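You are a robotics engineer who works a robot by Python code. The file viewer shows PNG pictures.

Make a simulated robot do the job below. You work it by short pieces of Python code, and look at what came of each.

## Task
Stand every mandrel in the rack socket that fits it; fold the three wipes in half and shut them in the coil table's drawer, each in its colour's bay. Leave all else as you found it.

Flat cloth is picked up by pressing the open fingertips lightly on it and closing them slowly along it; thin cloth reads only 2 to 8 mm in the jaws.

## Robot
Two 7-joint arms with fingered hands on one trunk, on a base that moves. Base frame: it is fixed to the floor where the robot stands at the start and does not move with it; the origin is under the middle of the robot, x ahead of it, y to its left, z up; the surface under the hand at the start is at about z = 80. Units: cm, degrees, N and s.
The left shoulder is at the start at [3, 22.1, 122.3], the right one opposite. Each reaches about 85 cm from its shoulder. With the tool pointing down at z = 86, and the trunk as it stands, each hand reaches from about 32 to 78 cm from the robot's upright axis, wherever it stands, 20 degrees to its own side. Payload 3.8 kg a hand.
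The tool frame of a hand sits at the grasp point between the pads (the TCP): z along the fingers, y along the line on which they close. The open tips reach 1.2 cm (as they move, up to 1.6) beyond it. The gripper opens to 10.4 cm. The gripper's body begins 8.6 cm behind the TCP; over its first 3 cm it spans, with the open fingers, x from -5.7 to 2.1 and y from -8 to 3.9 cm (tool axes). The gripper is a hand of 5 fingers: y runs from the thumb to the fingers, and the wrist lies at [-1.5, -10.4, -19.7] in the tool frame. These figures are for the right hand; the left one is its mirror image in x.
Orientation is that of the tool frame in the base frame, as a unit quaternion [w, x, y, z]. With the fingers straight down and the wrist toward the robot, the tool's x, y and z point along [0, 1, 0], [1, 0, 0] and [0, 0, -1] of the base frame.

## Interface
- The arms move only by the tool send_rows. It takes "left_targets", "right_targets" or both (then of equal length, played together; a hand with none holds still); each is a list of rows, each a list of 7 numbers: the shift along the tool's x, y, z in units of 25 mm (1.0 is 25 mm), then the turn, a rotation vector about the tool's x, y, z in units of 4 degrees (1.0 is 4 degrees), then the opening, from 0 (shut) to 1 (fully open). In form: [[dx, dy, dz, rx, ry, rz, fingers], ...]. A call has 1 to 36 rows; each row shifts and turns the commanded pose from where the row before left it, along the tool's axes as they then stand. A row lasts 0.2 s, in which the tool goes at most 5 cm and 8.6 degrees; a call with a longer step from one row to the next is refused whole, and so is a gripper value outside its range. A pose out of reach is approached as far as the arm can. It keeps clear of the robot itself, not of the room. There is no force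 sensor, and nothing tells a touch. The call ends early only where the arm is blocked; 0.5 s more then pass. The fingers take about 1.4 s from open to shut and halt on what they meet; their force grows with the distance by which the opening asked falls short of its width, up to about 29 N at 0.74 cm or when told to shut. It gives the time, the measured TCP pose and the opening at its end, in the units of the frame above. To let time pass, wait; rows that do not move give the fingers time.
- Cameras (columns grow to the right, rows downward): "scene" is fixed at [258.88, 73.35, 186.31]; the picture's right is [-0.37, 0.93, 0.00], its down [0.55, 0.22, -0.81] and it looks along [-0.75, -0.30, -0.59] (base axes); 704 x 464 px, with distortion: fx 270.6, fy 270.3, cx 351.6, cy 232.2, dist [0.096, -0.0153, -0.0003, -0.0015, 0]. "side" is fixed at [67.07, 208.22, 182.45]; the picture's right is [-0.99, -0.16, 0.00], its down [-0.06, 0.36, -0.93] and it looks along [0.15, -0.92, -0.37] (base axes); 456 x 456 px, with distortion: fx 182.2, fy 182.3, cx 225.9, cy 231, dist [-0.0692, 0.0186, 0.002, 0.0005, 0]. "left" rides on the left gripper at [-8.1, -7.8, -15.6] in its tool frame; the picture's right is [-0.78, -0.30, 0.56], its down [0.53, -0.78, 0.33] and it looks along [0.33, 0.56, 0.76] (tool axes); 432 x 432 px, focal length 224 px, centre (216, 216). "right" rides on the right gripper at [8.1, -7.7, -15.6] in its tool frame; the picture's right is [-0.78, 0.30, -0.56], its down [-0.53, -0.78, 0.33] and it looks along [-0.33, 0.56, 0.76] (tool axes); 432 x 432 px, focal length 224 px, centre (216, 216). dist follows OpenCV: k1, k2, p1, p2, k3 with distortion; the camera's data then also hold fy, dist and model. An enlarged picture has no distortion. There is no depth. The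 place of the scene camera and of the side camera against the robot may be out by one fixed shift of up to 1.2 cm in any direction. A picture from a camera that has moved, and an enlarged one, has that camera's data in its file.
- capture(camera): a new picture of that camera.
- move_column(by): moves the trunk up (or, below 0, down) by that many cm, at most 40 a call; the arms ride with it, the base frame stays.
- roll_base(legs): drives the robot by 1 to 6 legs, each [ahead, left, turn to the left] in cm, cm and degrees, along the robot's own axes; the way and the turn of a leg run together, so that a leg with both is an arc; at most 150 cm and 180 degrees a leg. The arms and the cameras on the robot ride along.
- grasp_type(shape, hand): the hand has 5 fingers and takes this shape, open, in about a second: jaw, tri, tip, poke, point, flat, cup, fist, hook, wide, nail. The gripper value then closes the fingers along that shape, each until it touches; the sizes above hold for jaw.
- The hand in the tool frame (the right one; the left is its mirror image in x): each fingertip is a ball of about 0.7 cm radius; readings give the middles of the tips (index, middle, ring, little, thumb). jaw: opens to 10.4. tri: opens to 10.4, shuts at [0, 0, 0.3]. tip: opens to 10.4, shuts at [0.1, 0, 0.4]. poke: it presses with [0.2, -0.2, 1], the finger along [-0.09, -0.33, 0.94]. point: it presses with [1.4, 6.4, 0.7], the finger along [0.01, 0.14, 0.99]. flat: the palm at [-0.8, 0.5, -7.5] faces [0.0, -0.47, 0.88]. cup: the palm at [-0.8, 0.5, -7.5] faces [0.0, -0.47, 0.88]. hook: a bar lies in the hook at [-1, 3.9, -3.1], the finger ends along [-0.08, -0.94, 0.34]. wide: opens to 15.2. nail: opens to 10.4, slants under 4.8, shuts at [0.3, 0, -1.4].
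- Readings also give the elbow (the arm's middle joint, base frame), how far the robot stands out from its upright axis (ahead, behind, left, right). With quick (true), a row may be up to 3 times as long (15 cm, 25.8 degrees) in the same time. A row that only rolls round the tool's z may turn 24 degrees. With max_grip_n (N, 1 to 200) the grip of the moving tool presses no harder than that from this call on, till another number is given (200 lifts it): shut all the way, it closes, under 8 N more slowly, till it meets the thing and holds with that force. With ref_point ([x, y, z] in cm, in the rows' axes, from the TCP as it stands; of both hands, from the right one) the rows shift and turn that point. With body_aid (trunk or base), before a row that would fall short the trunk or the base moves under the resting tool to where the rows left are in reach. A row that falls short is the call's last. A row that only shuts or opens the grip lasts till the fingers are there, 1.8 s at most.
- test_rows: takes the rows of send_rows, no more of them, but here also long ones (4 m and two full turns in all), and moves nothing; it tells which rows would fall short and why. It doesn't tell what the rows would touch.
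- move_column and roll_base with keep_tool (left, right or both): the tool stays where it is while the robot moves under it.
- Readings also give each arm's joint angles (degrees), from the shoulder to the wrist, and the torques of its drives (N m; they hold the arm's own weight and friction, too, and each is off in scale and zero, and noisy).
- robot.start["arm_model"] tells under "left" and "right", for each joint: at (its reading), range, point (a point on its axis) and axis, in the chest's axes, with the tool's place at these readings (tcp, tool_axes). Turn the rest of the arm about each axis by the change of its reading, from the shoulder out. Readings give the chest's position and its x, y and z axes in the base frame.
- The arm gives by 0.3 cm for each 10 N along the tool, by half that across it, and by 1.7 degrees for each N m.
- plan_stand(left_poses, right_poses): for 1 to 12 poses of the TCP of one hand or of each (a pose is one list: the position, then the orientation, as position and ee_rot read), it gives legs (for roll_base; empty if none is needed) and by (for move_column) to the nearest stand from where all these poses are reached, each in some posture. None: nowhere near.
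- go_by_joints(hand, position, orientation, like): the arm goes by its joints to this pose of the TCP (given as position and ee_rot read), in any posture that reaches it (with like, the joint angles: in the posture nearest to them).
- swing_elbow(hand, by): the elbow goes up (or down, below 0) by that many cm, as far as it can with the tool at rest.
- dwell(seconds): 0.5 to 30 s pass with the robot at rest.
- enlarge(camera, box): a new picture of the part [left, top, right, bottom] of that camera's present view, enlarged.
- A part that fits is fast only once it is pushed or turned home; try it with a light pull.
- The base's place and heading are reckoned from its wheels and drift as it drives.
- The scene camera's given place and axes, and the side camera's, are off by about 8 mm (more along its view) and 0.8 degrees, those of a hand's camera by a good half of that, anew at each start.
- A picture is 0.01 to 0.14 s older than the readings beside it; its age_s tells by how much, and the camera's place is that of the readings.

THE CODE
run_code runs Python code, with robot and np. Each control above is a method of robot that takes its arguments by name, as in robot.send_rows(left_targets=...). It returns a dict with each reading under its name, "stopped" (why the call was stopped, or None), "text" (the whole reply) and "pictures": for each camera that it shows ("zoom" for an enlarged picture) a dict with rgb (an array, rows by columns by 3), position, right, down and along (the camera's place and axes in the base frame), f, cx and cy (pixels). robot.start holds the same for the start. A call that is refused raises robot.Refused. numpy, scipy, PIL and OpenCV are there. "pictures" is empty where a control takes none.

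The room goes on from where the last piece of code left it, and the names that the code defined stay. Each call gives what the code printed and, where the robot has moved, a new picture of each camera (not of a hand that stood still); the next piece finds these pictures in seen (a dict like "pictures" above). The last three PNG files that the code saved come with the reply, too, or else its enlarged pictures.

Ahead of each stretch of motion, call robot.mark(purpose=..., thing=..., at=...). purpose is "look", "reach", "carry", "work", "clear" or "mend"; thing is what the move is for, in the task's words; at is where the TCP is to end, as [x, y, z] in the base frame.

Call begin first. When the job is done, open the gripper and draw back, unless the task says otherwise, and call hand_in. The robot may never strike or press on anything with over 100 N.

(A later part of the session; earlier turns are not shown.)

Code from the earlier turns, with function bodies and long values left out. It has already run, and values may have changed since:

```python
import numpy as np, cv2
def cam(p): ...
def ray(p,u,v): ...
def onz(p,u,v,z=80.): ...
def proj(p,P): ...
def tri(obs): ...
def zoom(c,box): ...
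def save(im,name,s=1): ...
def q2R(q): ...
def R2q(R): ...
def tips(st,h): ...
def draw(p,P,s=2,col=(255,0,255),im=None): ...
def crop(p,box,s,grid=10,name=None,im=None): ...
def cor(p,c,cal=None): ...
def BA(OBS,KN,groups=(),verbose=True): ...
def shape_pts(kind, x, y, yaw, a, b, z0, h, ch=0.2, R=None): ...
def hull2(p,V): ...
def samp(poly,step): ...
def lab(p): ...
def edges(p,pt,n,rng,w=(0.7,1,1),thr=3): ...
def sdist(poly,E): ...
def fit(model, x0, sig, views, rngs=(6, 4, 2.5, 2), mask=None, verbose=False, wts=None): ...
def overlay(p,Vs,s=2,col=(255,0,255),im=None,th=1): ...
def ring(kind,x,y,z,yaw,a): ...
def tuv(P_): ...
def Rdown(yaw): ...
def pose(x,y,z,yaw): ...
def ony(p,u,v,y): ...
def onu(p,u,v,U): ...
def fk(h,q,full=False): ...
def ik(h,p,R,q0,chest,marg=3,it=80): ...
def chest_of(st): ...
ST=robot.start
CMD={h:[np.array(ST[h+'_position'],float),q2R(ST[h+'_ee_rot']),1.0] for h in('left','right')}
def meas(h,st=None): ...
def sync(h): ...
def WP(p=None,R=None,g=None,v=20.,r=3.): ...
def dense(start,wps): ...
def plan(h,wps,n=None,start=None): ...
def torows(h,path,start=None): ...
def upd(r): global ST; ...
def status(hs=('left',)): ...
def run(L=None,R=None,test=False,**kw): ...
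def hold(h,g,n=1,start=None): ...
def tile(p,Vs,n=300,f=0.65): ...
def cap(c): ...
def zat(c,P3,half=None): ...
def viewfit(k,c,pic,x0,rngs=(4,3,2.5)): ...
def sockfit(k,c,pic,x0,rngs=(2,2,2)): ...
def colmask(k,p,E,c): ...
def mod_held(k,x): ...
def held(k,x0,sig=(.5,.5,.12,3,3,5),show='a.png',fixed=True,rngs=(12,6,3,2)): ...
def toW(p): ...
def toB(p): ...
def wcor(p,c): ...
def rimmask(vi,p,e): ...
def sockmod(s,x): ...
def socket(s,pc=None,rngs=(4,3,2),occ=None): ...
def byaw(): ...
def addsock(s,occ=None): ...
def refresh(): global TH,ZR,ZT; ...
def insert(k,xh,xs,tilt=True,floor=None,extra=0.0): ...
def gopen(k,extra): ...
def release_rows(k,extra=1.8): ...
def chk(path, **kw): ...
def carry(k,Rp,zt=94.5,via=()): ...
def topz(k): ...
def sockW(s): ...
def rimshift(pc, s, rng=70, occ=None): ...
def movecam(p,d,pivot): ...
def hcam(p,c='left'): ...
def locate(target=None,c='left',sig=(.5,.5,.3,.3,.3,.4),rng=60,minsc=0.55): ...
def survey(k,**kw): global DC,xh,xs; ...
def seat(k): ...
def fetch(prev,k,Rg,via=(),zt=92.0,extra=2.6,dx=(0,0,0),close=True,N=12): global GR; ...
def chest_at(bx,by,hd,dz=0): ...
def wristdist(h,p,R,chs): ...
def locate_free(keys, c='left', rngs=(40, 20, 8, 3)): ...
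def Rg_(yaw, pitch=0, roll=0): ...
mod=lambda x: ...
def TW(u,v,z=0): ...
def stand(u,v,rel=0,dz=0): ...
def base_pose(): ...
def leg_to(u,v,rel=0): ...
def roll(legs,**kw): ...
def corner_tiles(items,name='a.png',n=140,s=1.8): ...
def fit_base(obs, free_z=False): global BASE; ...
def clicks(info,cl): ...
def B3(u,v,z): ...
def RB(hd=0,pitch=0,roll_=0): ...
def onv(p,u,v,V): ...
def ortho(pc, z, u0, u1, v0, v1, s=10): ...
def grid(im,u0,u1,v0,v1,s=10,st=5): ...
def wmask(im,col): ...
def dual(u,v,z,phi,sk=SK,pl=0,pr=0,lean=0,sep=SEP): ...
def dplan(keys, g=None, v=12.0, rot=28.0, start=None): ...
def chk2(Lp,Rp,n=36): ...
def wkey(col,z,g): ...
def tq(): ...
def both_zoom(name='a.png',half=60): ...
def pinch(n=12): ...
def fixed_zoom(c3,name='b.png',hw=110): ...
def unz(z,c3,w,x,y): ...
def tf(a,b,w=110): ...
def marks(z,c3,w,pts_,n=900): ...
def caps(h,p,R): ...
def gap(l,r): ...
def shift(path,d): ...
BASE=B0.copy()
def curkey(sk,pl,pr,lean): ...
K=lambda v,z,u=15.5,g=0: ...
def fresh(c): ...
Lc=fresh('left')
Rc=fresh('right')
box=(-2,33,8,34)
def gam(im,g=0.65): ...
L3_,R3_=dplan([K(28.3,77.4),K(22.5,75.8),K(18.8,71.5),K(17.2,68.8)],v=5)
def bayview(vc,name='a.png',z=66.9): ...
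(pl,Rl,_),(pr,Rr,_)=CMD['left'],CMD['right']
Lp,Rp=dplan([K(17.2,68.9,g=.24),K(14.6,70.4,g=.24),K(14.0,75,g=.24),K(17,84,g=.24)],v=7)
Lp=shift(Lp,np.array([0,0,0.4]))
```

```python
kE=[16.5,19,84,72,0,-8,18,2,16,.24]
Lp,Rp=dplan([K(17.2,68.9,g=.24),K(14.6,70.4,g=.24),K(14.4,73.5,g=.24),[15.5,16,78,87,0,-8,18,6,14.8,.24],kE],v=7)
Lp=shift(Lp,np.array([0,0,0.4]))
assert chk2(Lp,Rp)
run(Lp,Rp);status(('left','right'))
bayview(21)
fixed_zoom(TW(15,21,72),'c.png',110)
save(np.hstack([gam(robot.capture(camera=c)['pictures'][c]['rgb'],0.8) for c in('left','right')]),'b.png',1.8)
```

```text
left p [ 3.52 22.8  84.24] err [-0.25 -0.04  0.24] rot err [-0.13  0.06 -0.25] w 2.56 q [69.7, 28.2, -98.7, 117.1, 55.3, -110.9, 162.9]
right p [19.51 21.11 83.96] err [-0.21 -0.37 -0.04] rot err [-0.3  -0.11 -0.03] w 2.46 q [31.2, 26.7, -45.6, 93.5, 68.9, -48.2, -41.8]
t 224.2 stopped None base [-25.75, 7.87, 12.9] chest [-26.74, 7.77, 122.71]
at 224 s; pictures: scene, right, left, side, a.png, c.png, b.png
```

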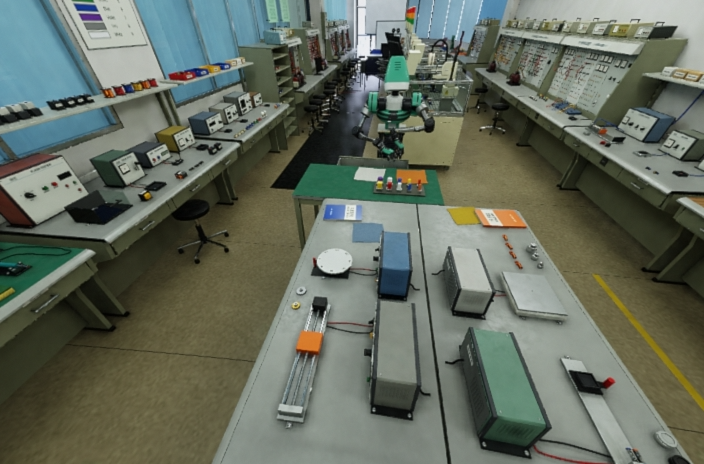

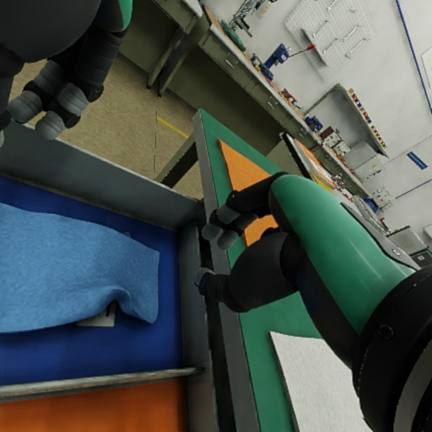

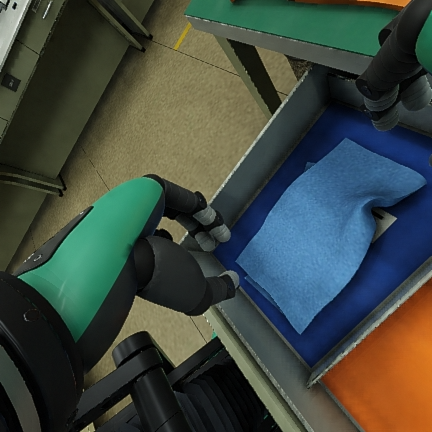

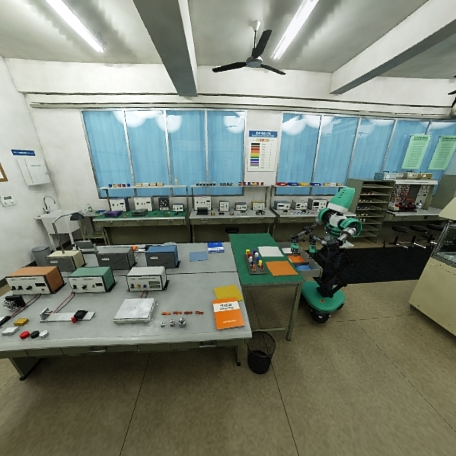

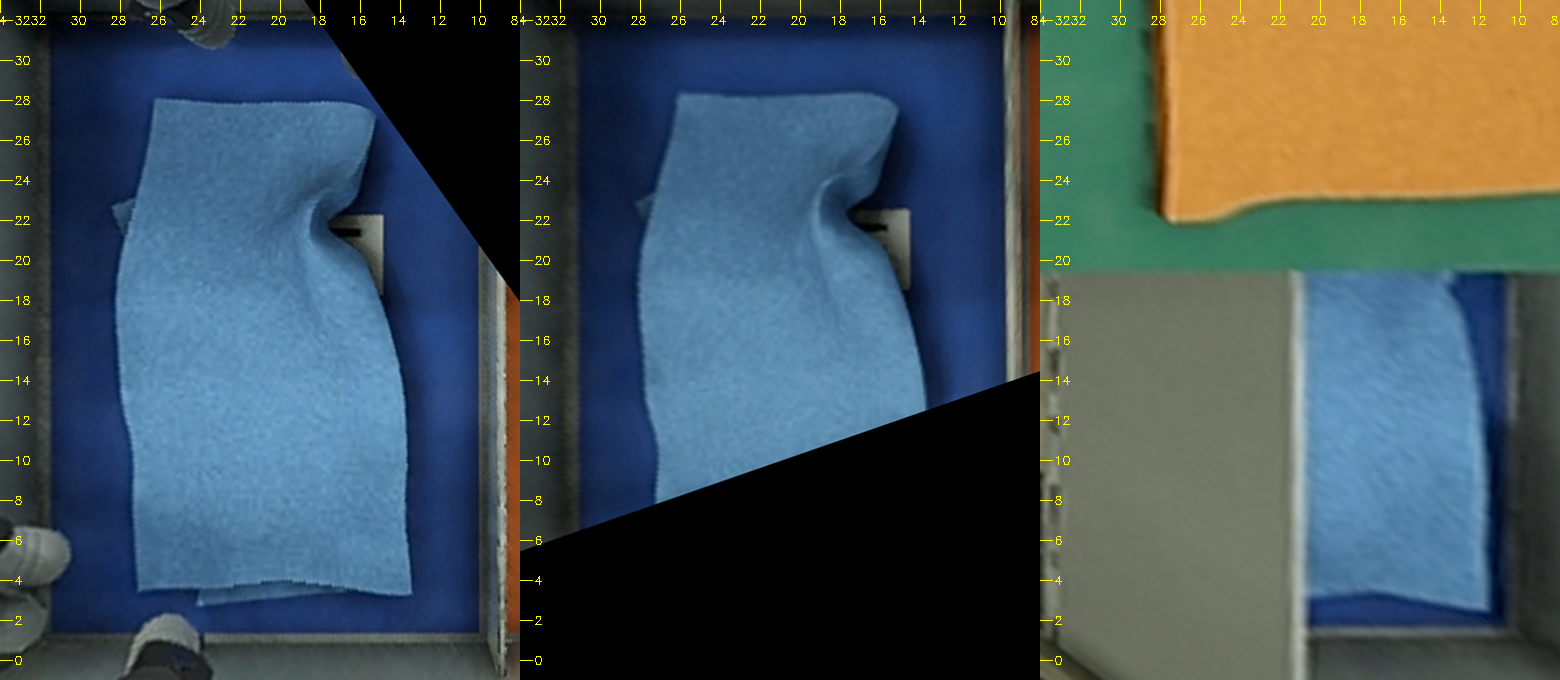

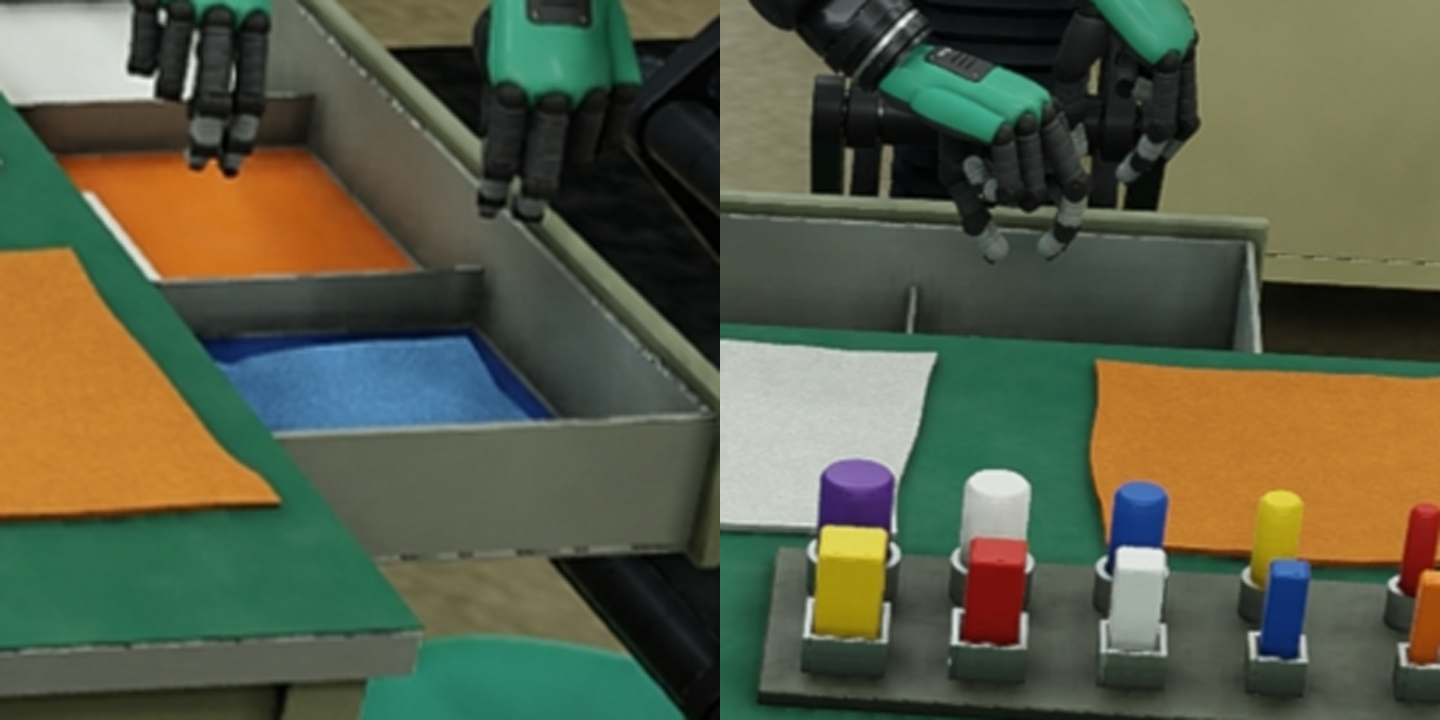

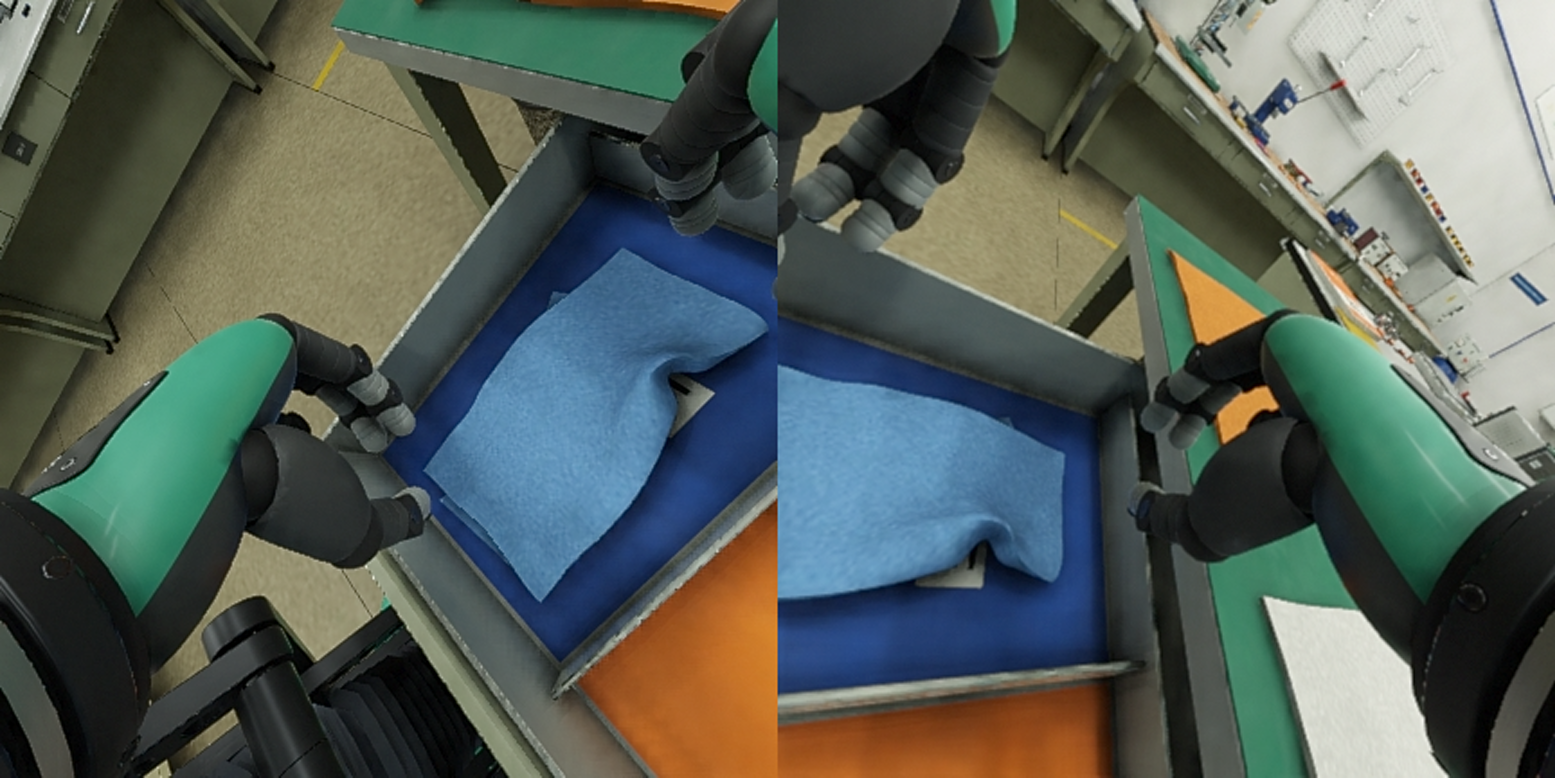

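```python
zA=zat('left',B3(24,25,67),40);zB=zat('right',B3(24,25,67),40);zC_=zat('left',B3(14,22,67),100);zD=zat('right',B3(16,22,67),100)
save(np.hstack([gam(zA['rgb']),gam(zB['rgb'])]),'a.png',1.8)
def enh(im):
    l=cv2.cvtColor(im,cv2.COLOR_RGB2LAB);l[...,0]=cv2.createCLAHE(4,(3,3)).apply(cv2.GaussianBlur(l[...,0],(0,0),1.2));return cv2.cvtColor(l,cv2.COLOR_LAB2RGB)
save(np.hstack([enh(np.ascontiguousarray(zC_['rgb'])),enh(np.ascontiguousarray(zD['rgb']))]),'b.png',1.8)
box=(16,32,18,33)
save(np.hstack([grid(gam(ortho(hcam(z,c),66.8,*box,s=45)),*box,s=45,st=1) for z,c in((zA,'left'),(zB,'right'))]),'c.png')
```

```text
at 224 s; pictures: a.png, b.png, c.png
```

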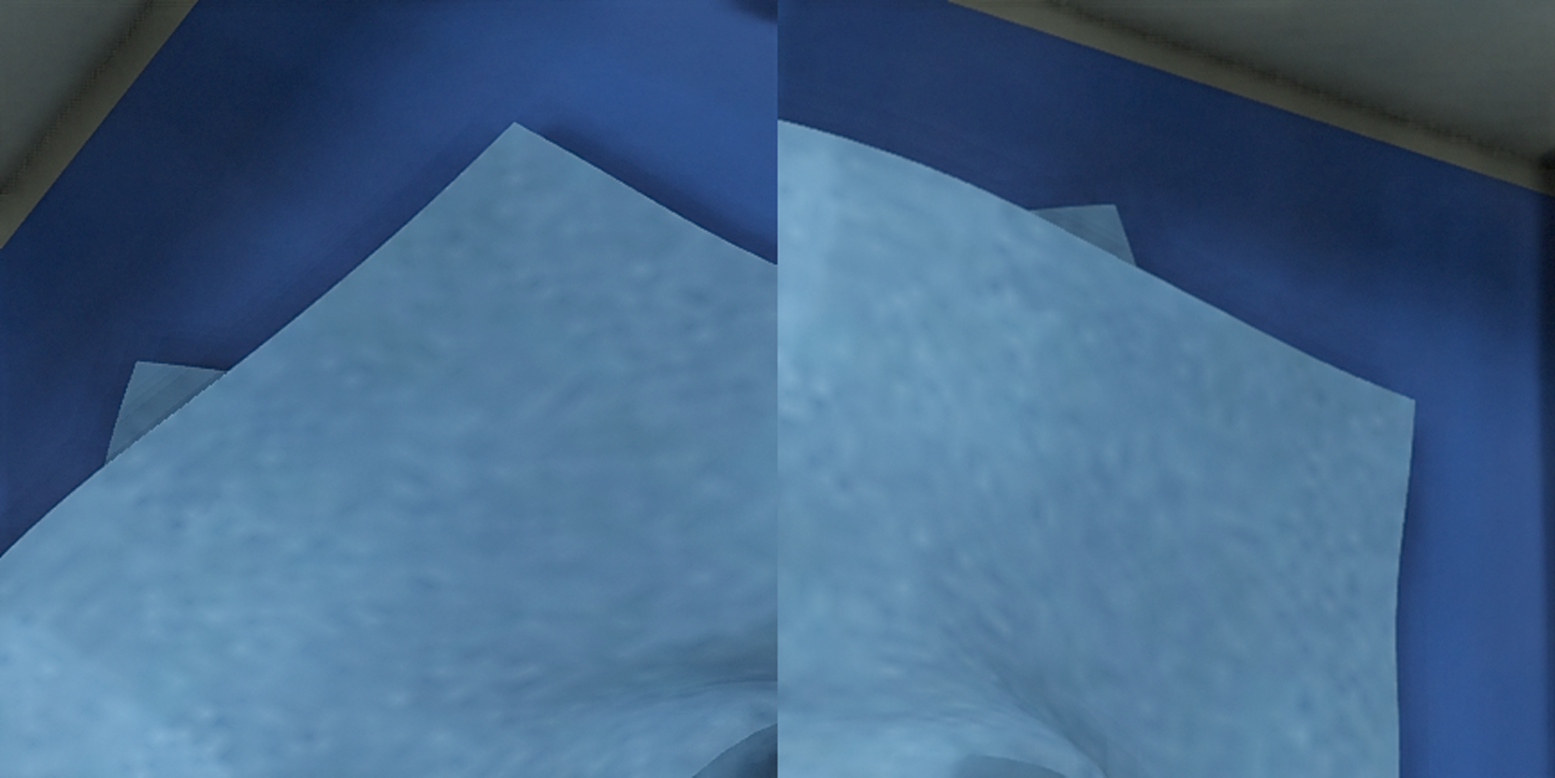

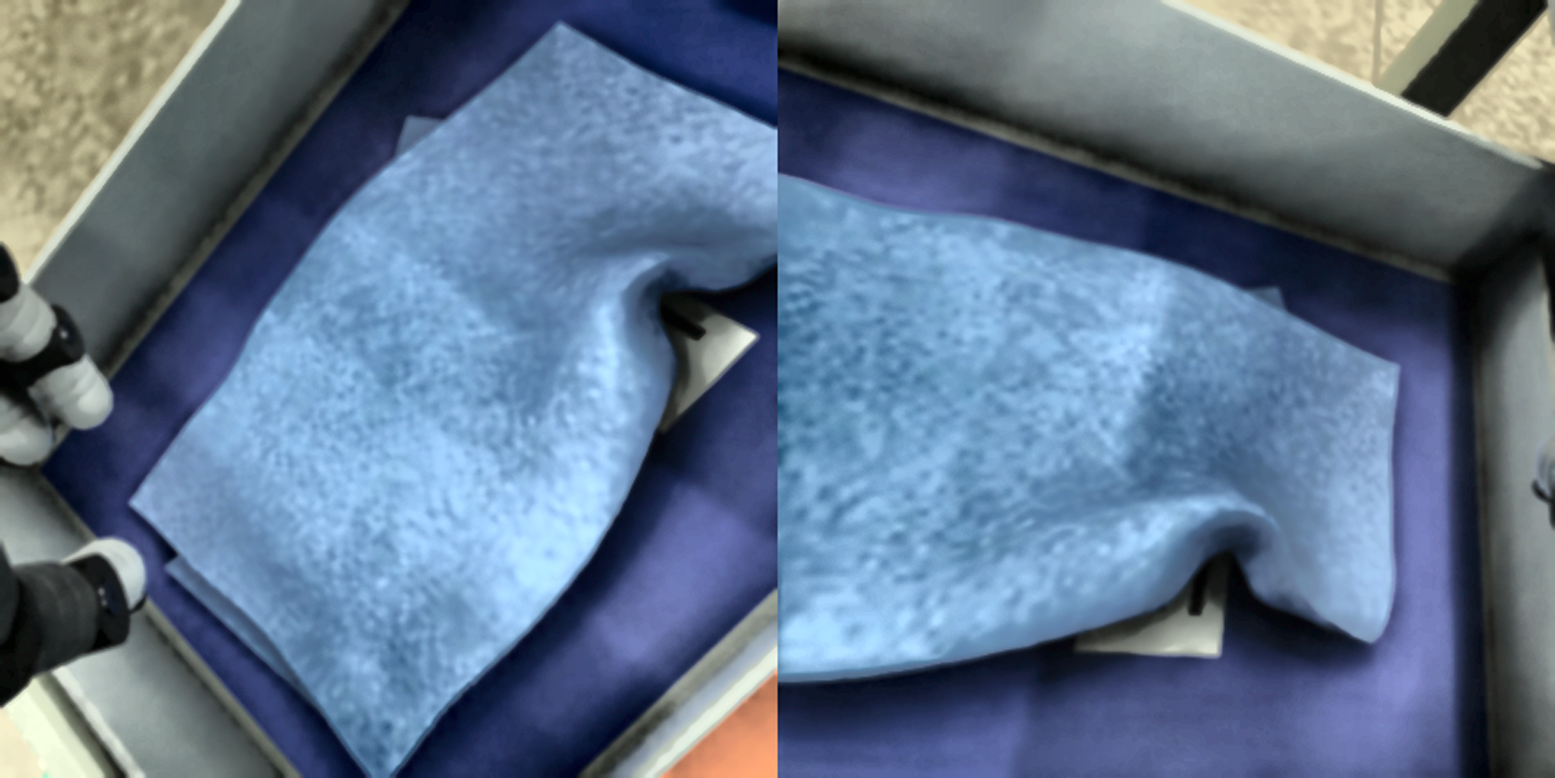

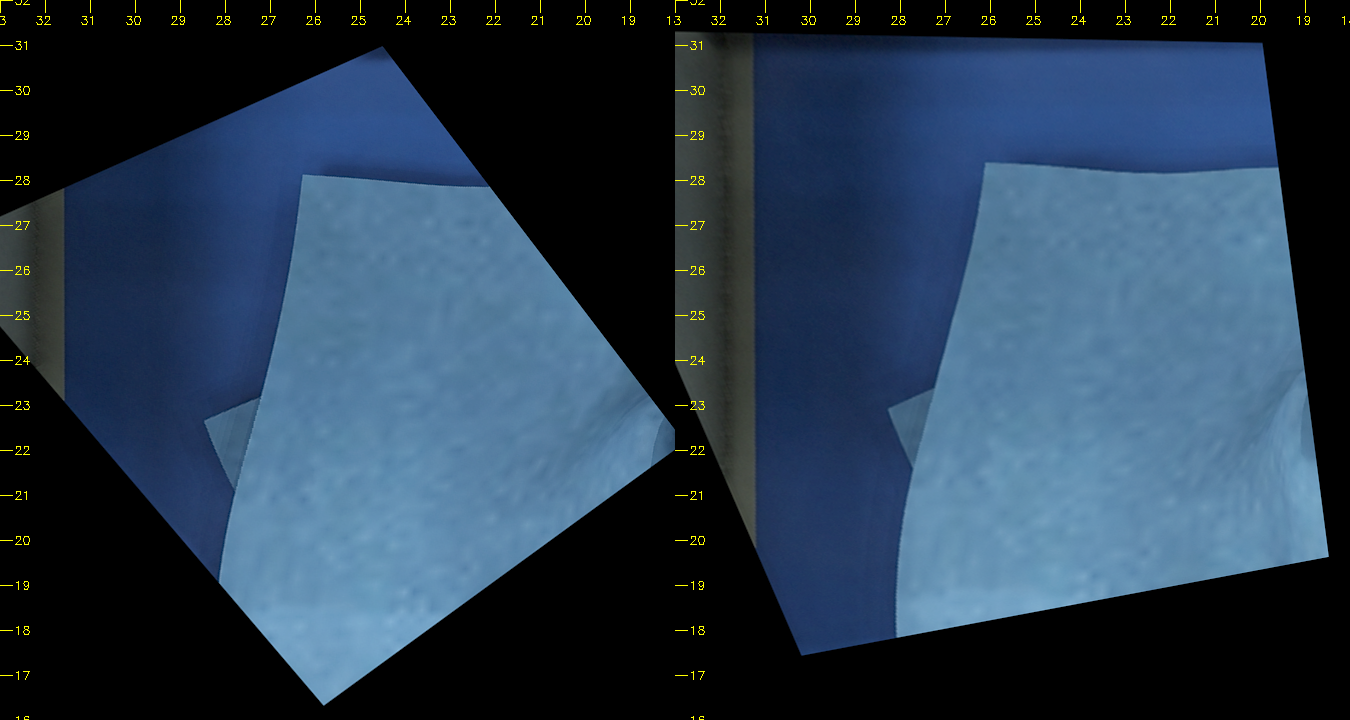

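```python
robot.mark(purpose='mend',thing='blue wipe',at=[float(a) for a in B3(22.3,28.1,67.5)])
r=upd(robot.grasp_type(shape='point',hand='right'));print(ST['right_fingertips'],ST['right_gripper_width'])
CMD['right'][2]=1.0
TIP=np.array(ST['right_fingertips'][0])
Rf=RB(35,8,10)
def ftip(u,v,z,R=None): 
    R=Rf if R is None else R
    return B3(u,v,z)-R@TIP
Lp=plan('left',[WP(B3(14,33,90),RB(45,-3),0.5,v=18,r=5),WP(B3(25,44,94),RB(-5),0.7,v=20)])
Rp=plan('right',[WP(ftip(22.3,26,80),Rf,1.0,v=12,r=3),WP(ftip(22.3,28.1,70),Rf,1.0,v=9)])
Rp=hold('right',1.0,6)+Rp
m=max(len(Lp),len(Rp));Lq=Lp+[Lp[-1]]*(m-len(Lp));Rq=Rp+[Rp[-1]]*(m-len(Rp))
print(np.round([gap(a,b) for a,b in zip(Lq,Rq)],1))
print('camera path',[tuv(toW(p+R@[8.4,-8.3,-16.3])).round(1) for p,R,g in Rp[-1:]])
print(chk2(Lp,Rp))
```

```text
[[1.38, 6.48, -0.14], [-0.92, -0.87, -5.16], [-2.54, -0.95, -6.01], [-3.68, -0.99, -6.28], [1.88, 3.28, -2.73]] 0.0
[ 5.5  6.9  9.  11.1 13.3 15.1 16.2 16.4 17.  17.8 18.9 20.1 20.8 20.9 20.6 20.4 20.7 21.2 21.8 22.5 23.3 23.8]
camera path [array([ 3.1, 26.5, 82.5])]
True
at 226 s; pictures: scene, right, side
```

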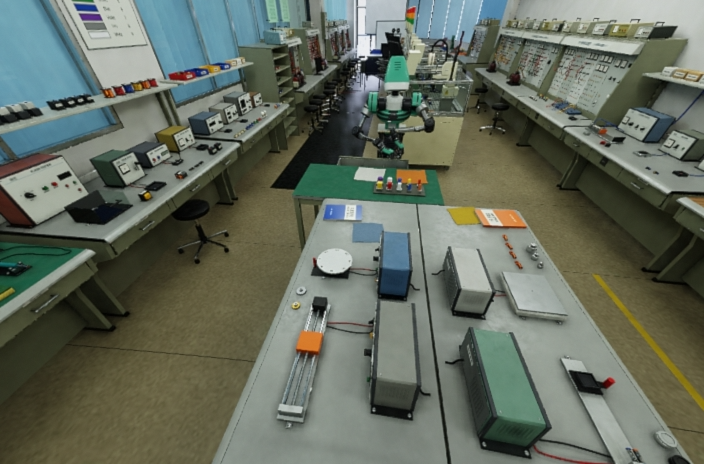

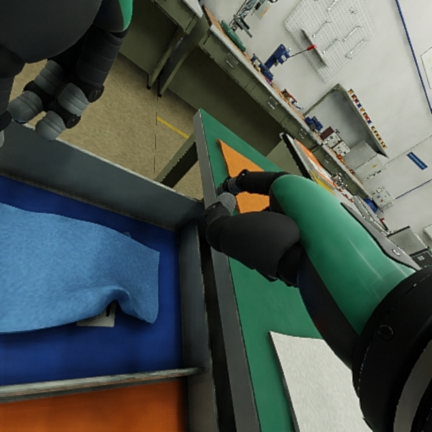

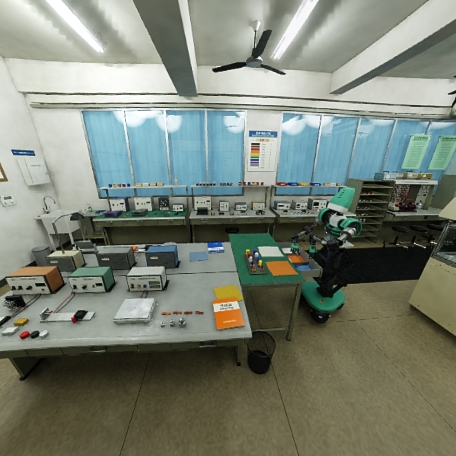

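```python
run(Lp,Rp);status(('left','right'));print(ST['right_fingertips'],ST['right_joint torques'])
ft=toW(tips(ST,'right')[0]);print('tip',tuv(ft))
z=zat('right',B3(23,27.5,68),45);pc=hcam(z,'right')
im=cv2.resize(gam(z['rgb']),None,fx=2,fy=2,interpolation=cv2.INTER_CUBIC)
for zz in(0,-1,-2,-3.2):
    u,v=proj(pc,ft+[0,0,zz])[0];cv2.circle(im,(int(2*u),int(2*v)),3,(255,255,0),-1)
save(im,'a.png')
box=(16,32,18,33);save(grid(gam(ortho(pc,66.8,*box,s=45)),*box,s=45,st=1),'c.png')
```

```text
left p [14.25 48.26 94.  ] err [-0.1  -0.17 -0.  ] rot err [-0.24 -0.1   0.01] w 7.35 q [92.6, 80.1, -103.1, 117.8, 56.4, -48.4, 46.6]
right p [11.68 26.27 69.27] err [-0.39 -0.36  0.07] rot err [-0.02  0.14 -0.26] w 9.6 q [11.5, 3.9, -53.3, 83.0, -19.6, -45.9, 27.0]
t 230.7 stopped None base [-25.75, 7.87, 12.9] chest [-26.66, 7.82, 122.48]
[[1.26, 6.3, 0.07], [-0.88, -0.7, -5.67], [-2.46, -0.92, -6.36], [-3.7, -1.04, -6.6], [1.67, 3.12, -2.73]] [8.62, -5.3, 3.39, 7.33, -0.33, 0.73, -0.18]
tip [21.83 27.61 69.85]
at 231 s; pictures: scene, right, left, side, a.png, c.png
```

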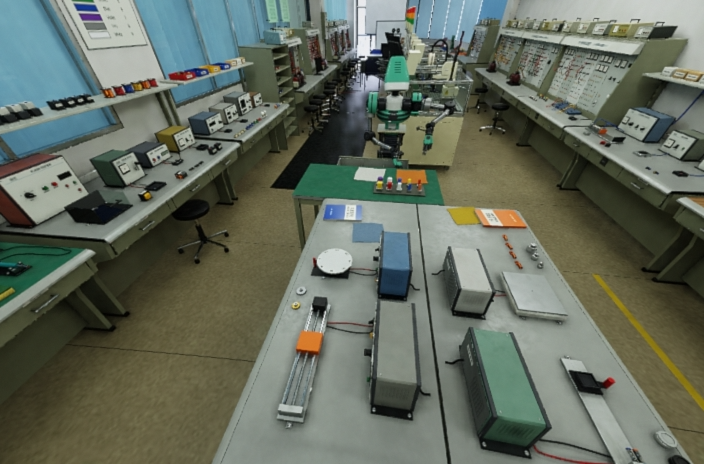

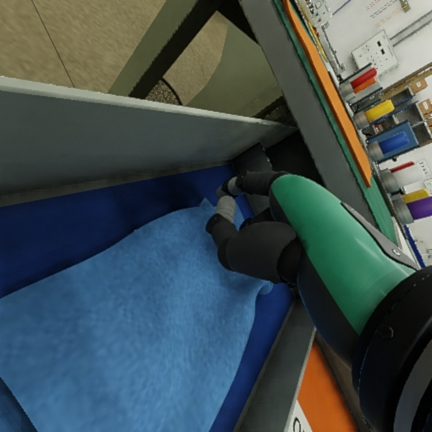

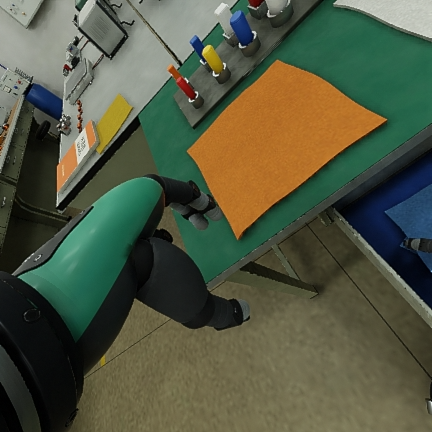

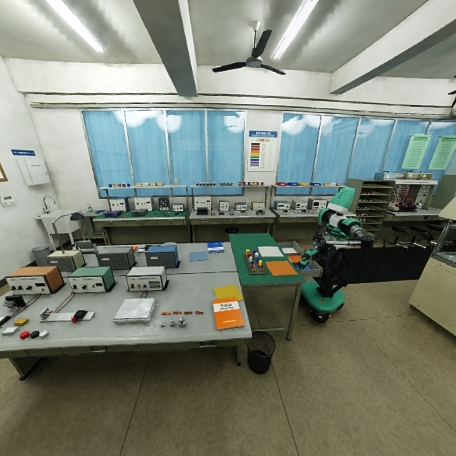

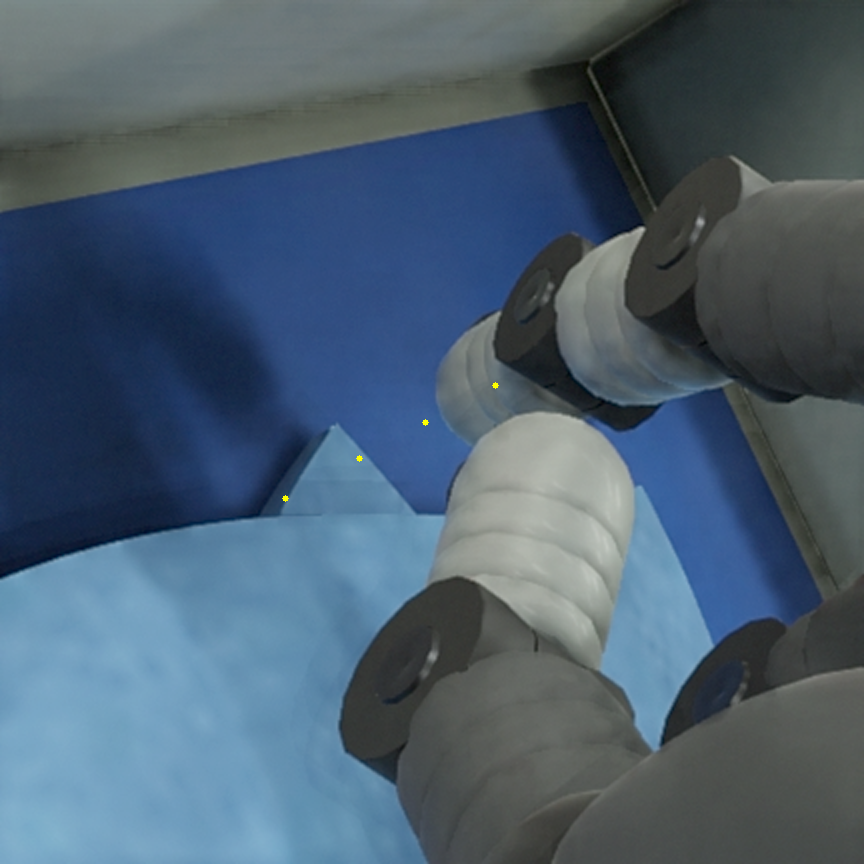

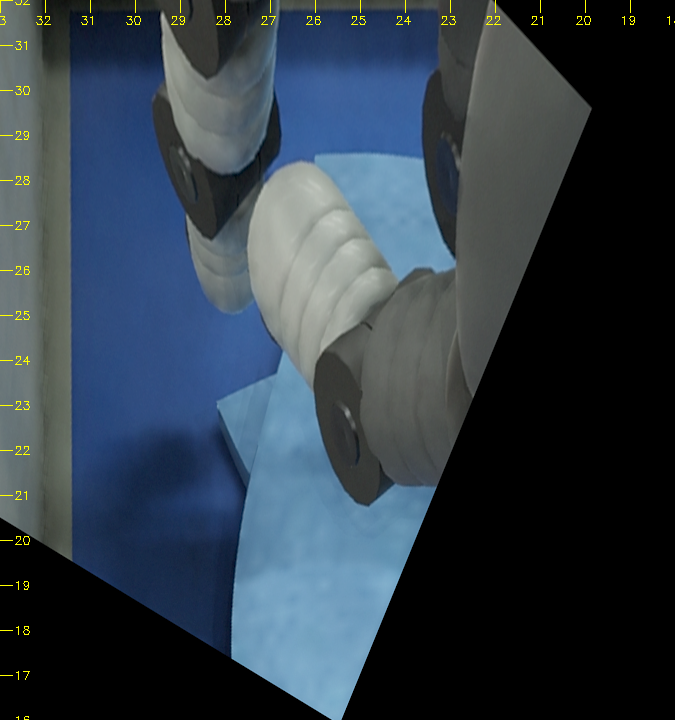

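```python
eU=BASE[:3,:3].T@TW(1,0,0);eV=BASE[:3,:3].T@TW(0,1,0);eZ=np.array([0,0,1.])
p0,R0,_=CMD['right'];t0=tq()
p1=p0+0.72*eU+0.22*eV
run(None,plan('right',[WP(p1-1.2*eZ,None,None,v=3,r=0.3),WP(p1-2.65*eZ,None,None,v=2)]));status(('right',))
print(tq()[1]-t0[1],ST['right_fingertips'][0],'tip',tuv(toW(tips(ST,'right')[0])))
z=zat('right',B3(23,27.5,67.5),45);save(gam(z['rgb']),'a.png',2)
```

```text
right p [12.43 26.88 66.62] err [-0.29 -0.12  0.07] rot err [ 0.41 -0.02 -0.21] w 0.0 q [12.7, 1.4, -52.7, 75.2, -22.0, -40.5, 29.3]
t 232.5 stopped None base [-25.75, 7.87, 12.9] chest [-26.69, 7.79, 122.48]
[-1.03  0.77 -0.04 -1.14  0.09 -0.41 -0.1 ] [1.28, 6.45, -0.05] tip [22.78 28.14 67.39]
at 233 s; pictures: scene, right, side, a.png
```

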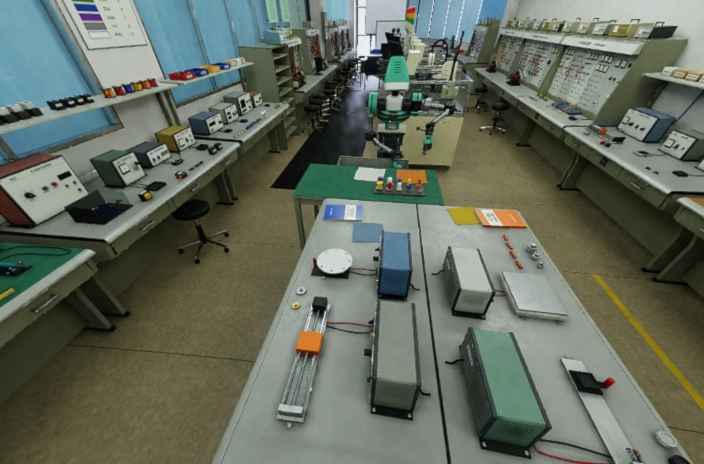

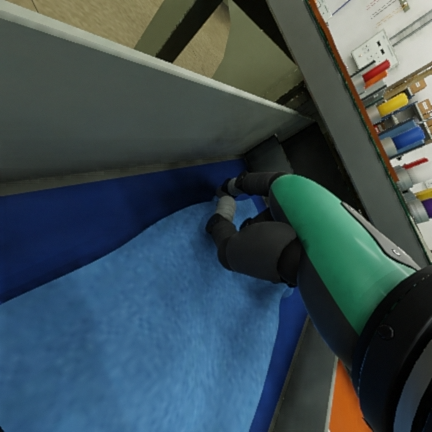

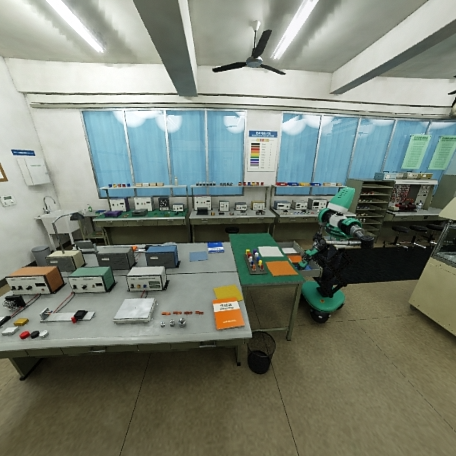

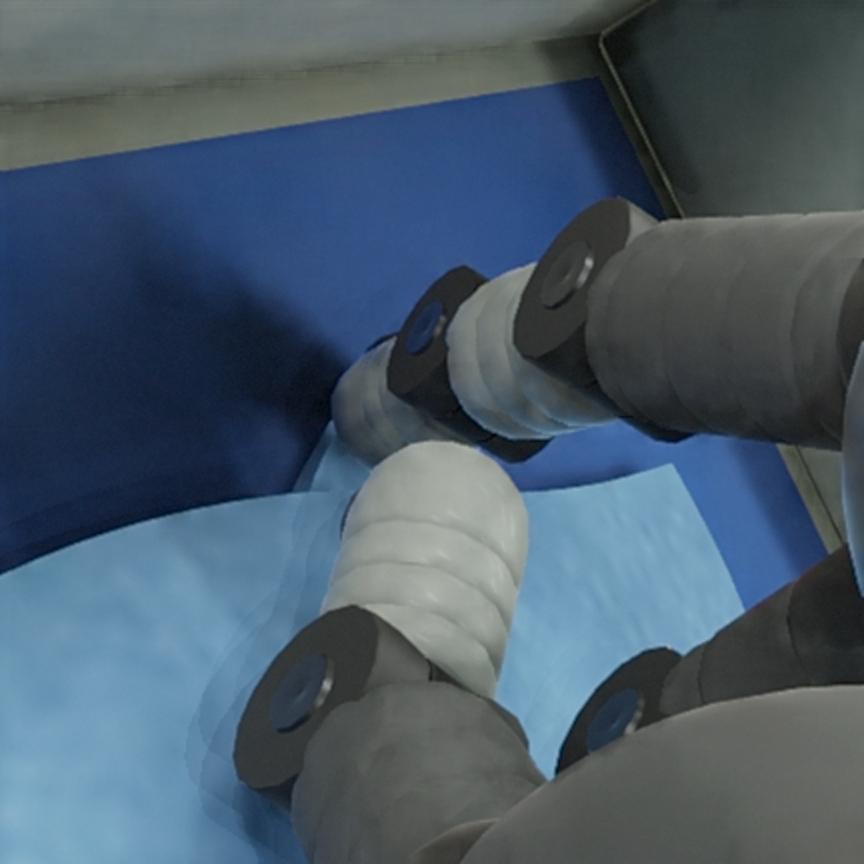

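```python
p0,R0,_=CMD['right']
p1=p0-0.35*eU-0.32*eV
path=plan('right',[WP(p0+0.5*eZ,None,None,v=2,r=0.15),WP(p1+0.5*eZ,None,None,v=2,r=0.15),WP(p1-0.15*eZ,None,None,v=2,r=0)])
path+=hold('right',1.0,1,start=path[-1])
path+=plan('right',[WP(p1-0.15*eZ+2.6*eU+0.55*eV,None,None,v=1.8)],start=path[-1])
run(None,path);status(('right',))
print(tq()[1]-t0[1],ST['right_fingertips'][0],'tip',tuv(toW(tips(ST,'right')[0])))
z=zat('right',B3(24,27.5,67.5),60);save(gam(z['rgb']),'a.png',2)
save(gam(zoom('left',[352,150,431,270])['rgb']),'b.png',2)
```

```text
right p [14.35 27.49 66.67] err [-0.51 -0.25  0.27] rot err [ 0.45 -0.17  0.05] w 9.58 q [15.7, -0.2, -51.9, 70.9, -20.1, -38.7, 28.2]
t 235.6 stopped None base [-25.75, 7.87, 12.9] chest [-26.71, 7.8, 122.47]
[-0.02  1.1  -0.2  -2.08  0.08 -0.8  -0.09] [1.36, 6.13, -0.04] tip [24.46 28.2  67.38]
at 236 s; pictures: scene, right, side, a.png, b.png
```

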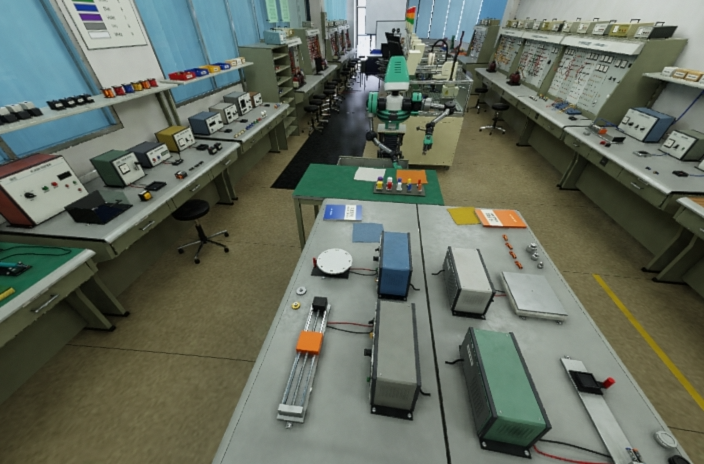

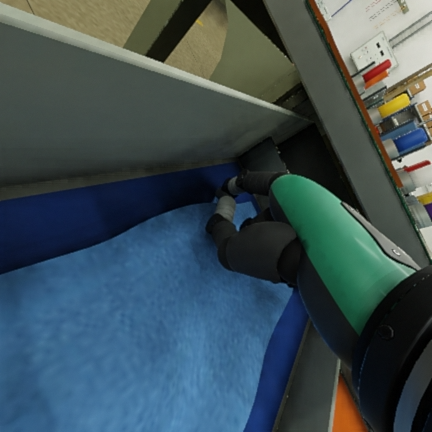

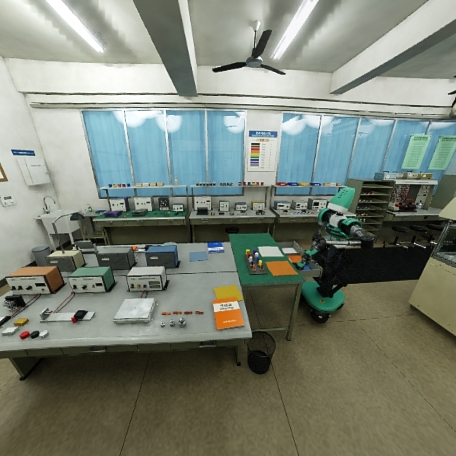

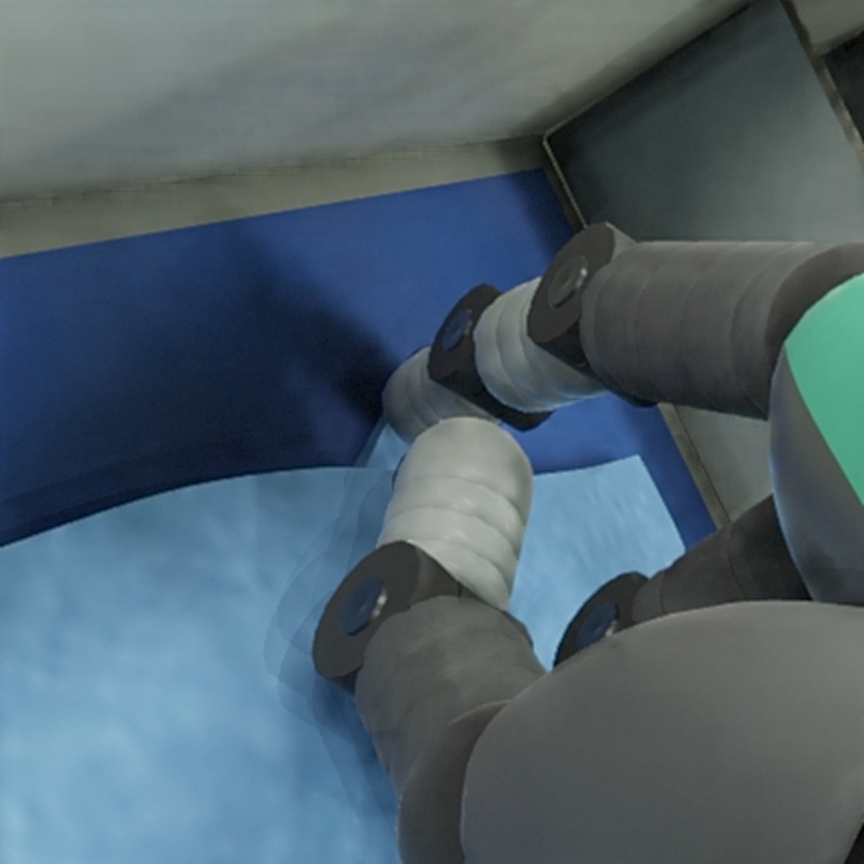

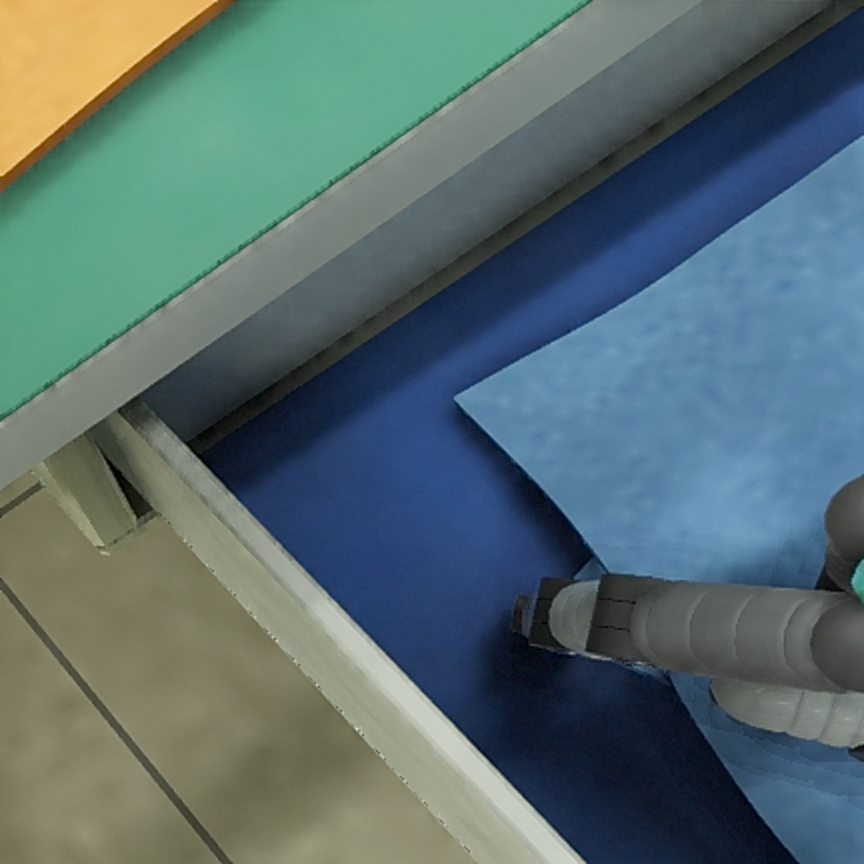

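```python
status(('left','right'))
print(CMD)
print(list(ST.keys()))
```

```text
left p [14.21 48.25 94.02] err [-0.14 -0.18  0.02] rot err [-0.24 -0.1   0.01] w 7.35 q [92.6, 80.1, -103.1, 117.8, 56.4, -48.4, 46.6]
right p [14.35 27.49 66.67] err [-0.51 -0.25  0.27] rot err [ 0.45 -0.17  0.05] w 9.58 q [15.7, -0.2, -51.9, 70.9, -20.1, -38.7, 28.2]
t 235.6 stopped None base [-25.75, 7.87, 12.9] chest [-26.71, 7.8, 122.47]
{'left': [array([14.35, 48.43, 94.  ]), array([[-0.14,  0.99,  0.  ],
       [ 0.99,  0.14,  0.  ],
       [-0.  ,  0.  , -1.  ]]), 0.6999999999999998], 'right': [array([14.86, 27.74, 66.4 ]), array([[-0.72,  0.66,  0.22],
       [ 0.68,  0.74, -0.01],
       [-0.17,  0.14, -0.98]]), 1.0]}
['stopped', 'text', 'time', 'left_position', 'left_ee_rot', 'left_gripper_width', 'left_shape', 'left_fingertips', 'left_joint angles', 'left_joint torques', 'left_elbow', 'right_position', 'right_ee_rot', 'right_gripper_width', 'right_shape', 'right_fingertips', 'right_joint angles', 'right_joint torques', 'right_elbow', "right joints allow a turn about the tool's z of", 'trunk travel left (down, up)', 'robot x, y, heading', 'stands out', 'chest position', 'chest axes', 'pictures']
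at 236 s; pictures: none, as the robot has not moved
```

```python
bayview(21,'a.png')
print(tuv(toW(meas('right')[0]+meas('right')[1]@TIP)), tuv(toW(CMD['right'][0]+CMD['right'][1]@TIP)))
save(np.hstack([gam(cap('left')['rgb']),gam(cap('right')['rgb'])]),'b.png',1.8)
```

```text
[24.71 28.42 67.53] [25.27 28.55 67.2 ]
at 236 s; pictures: a.png, b.png
```

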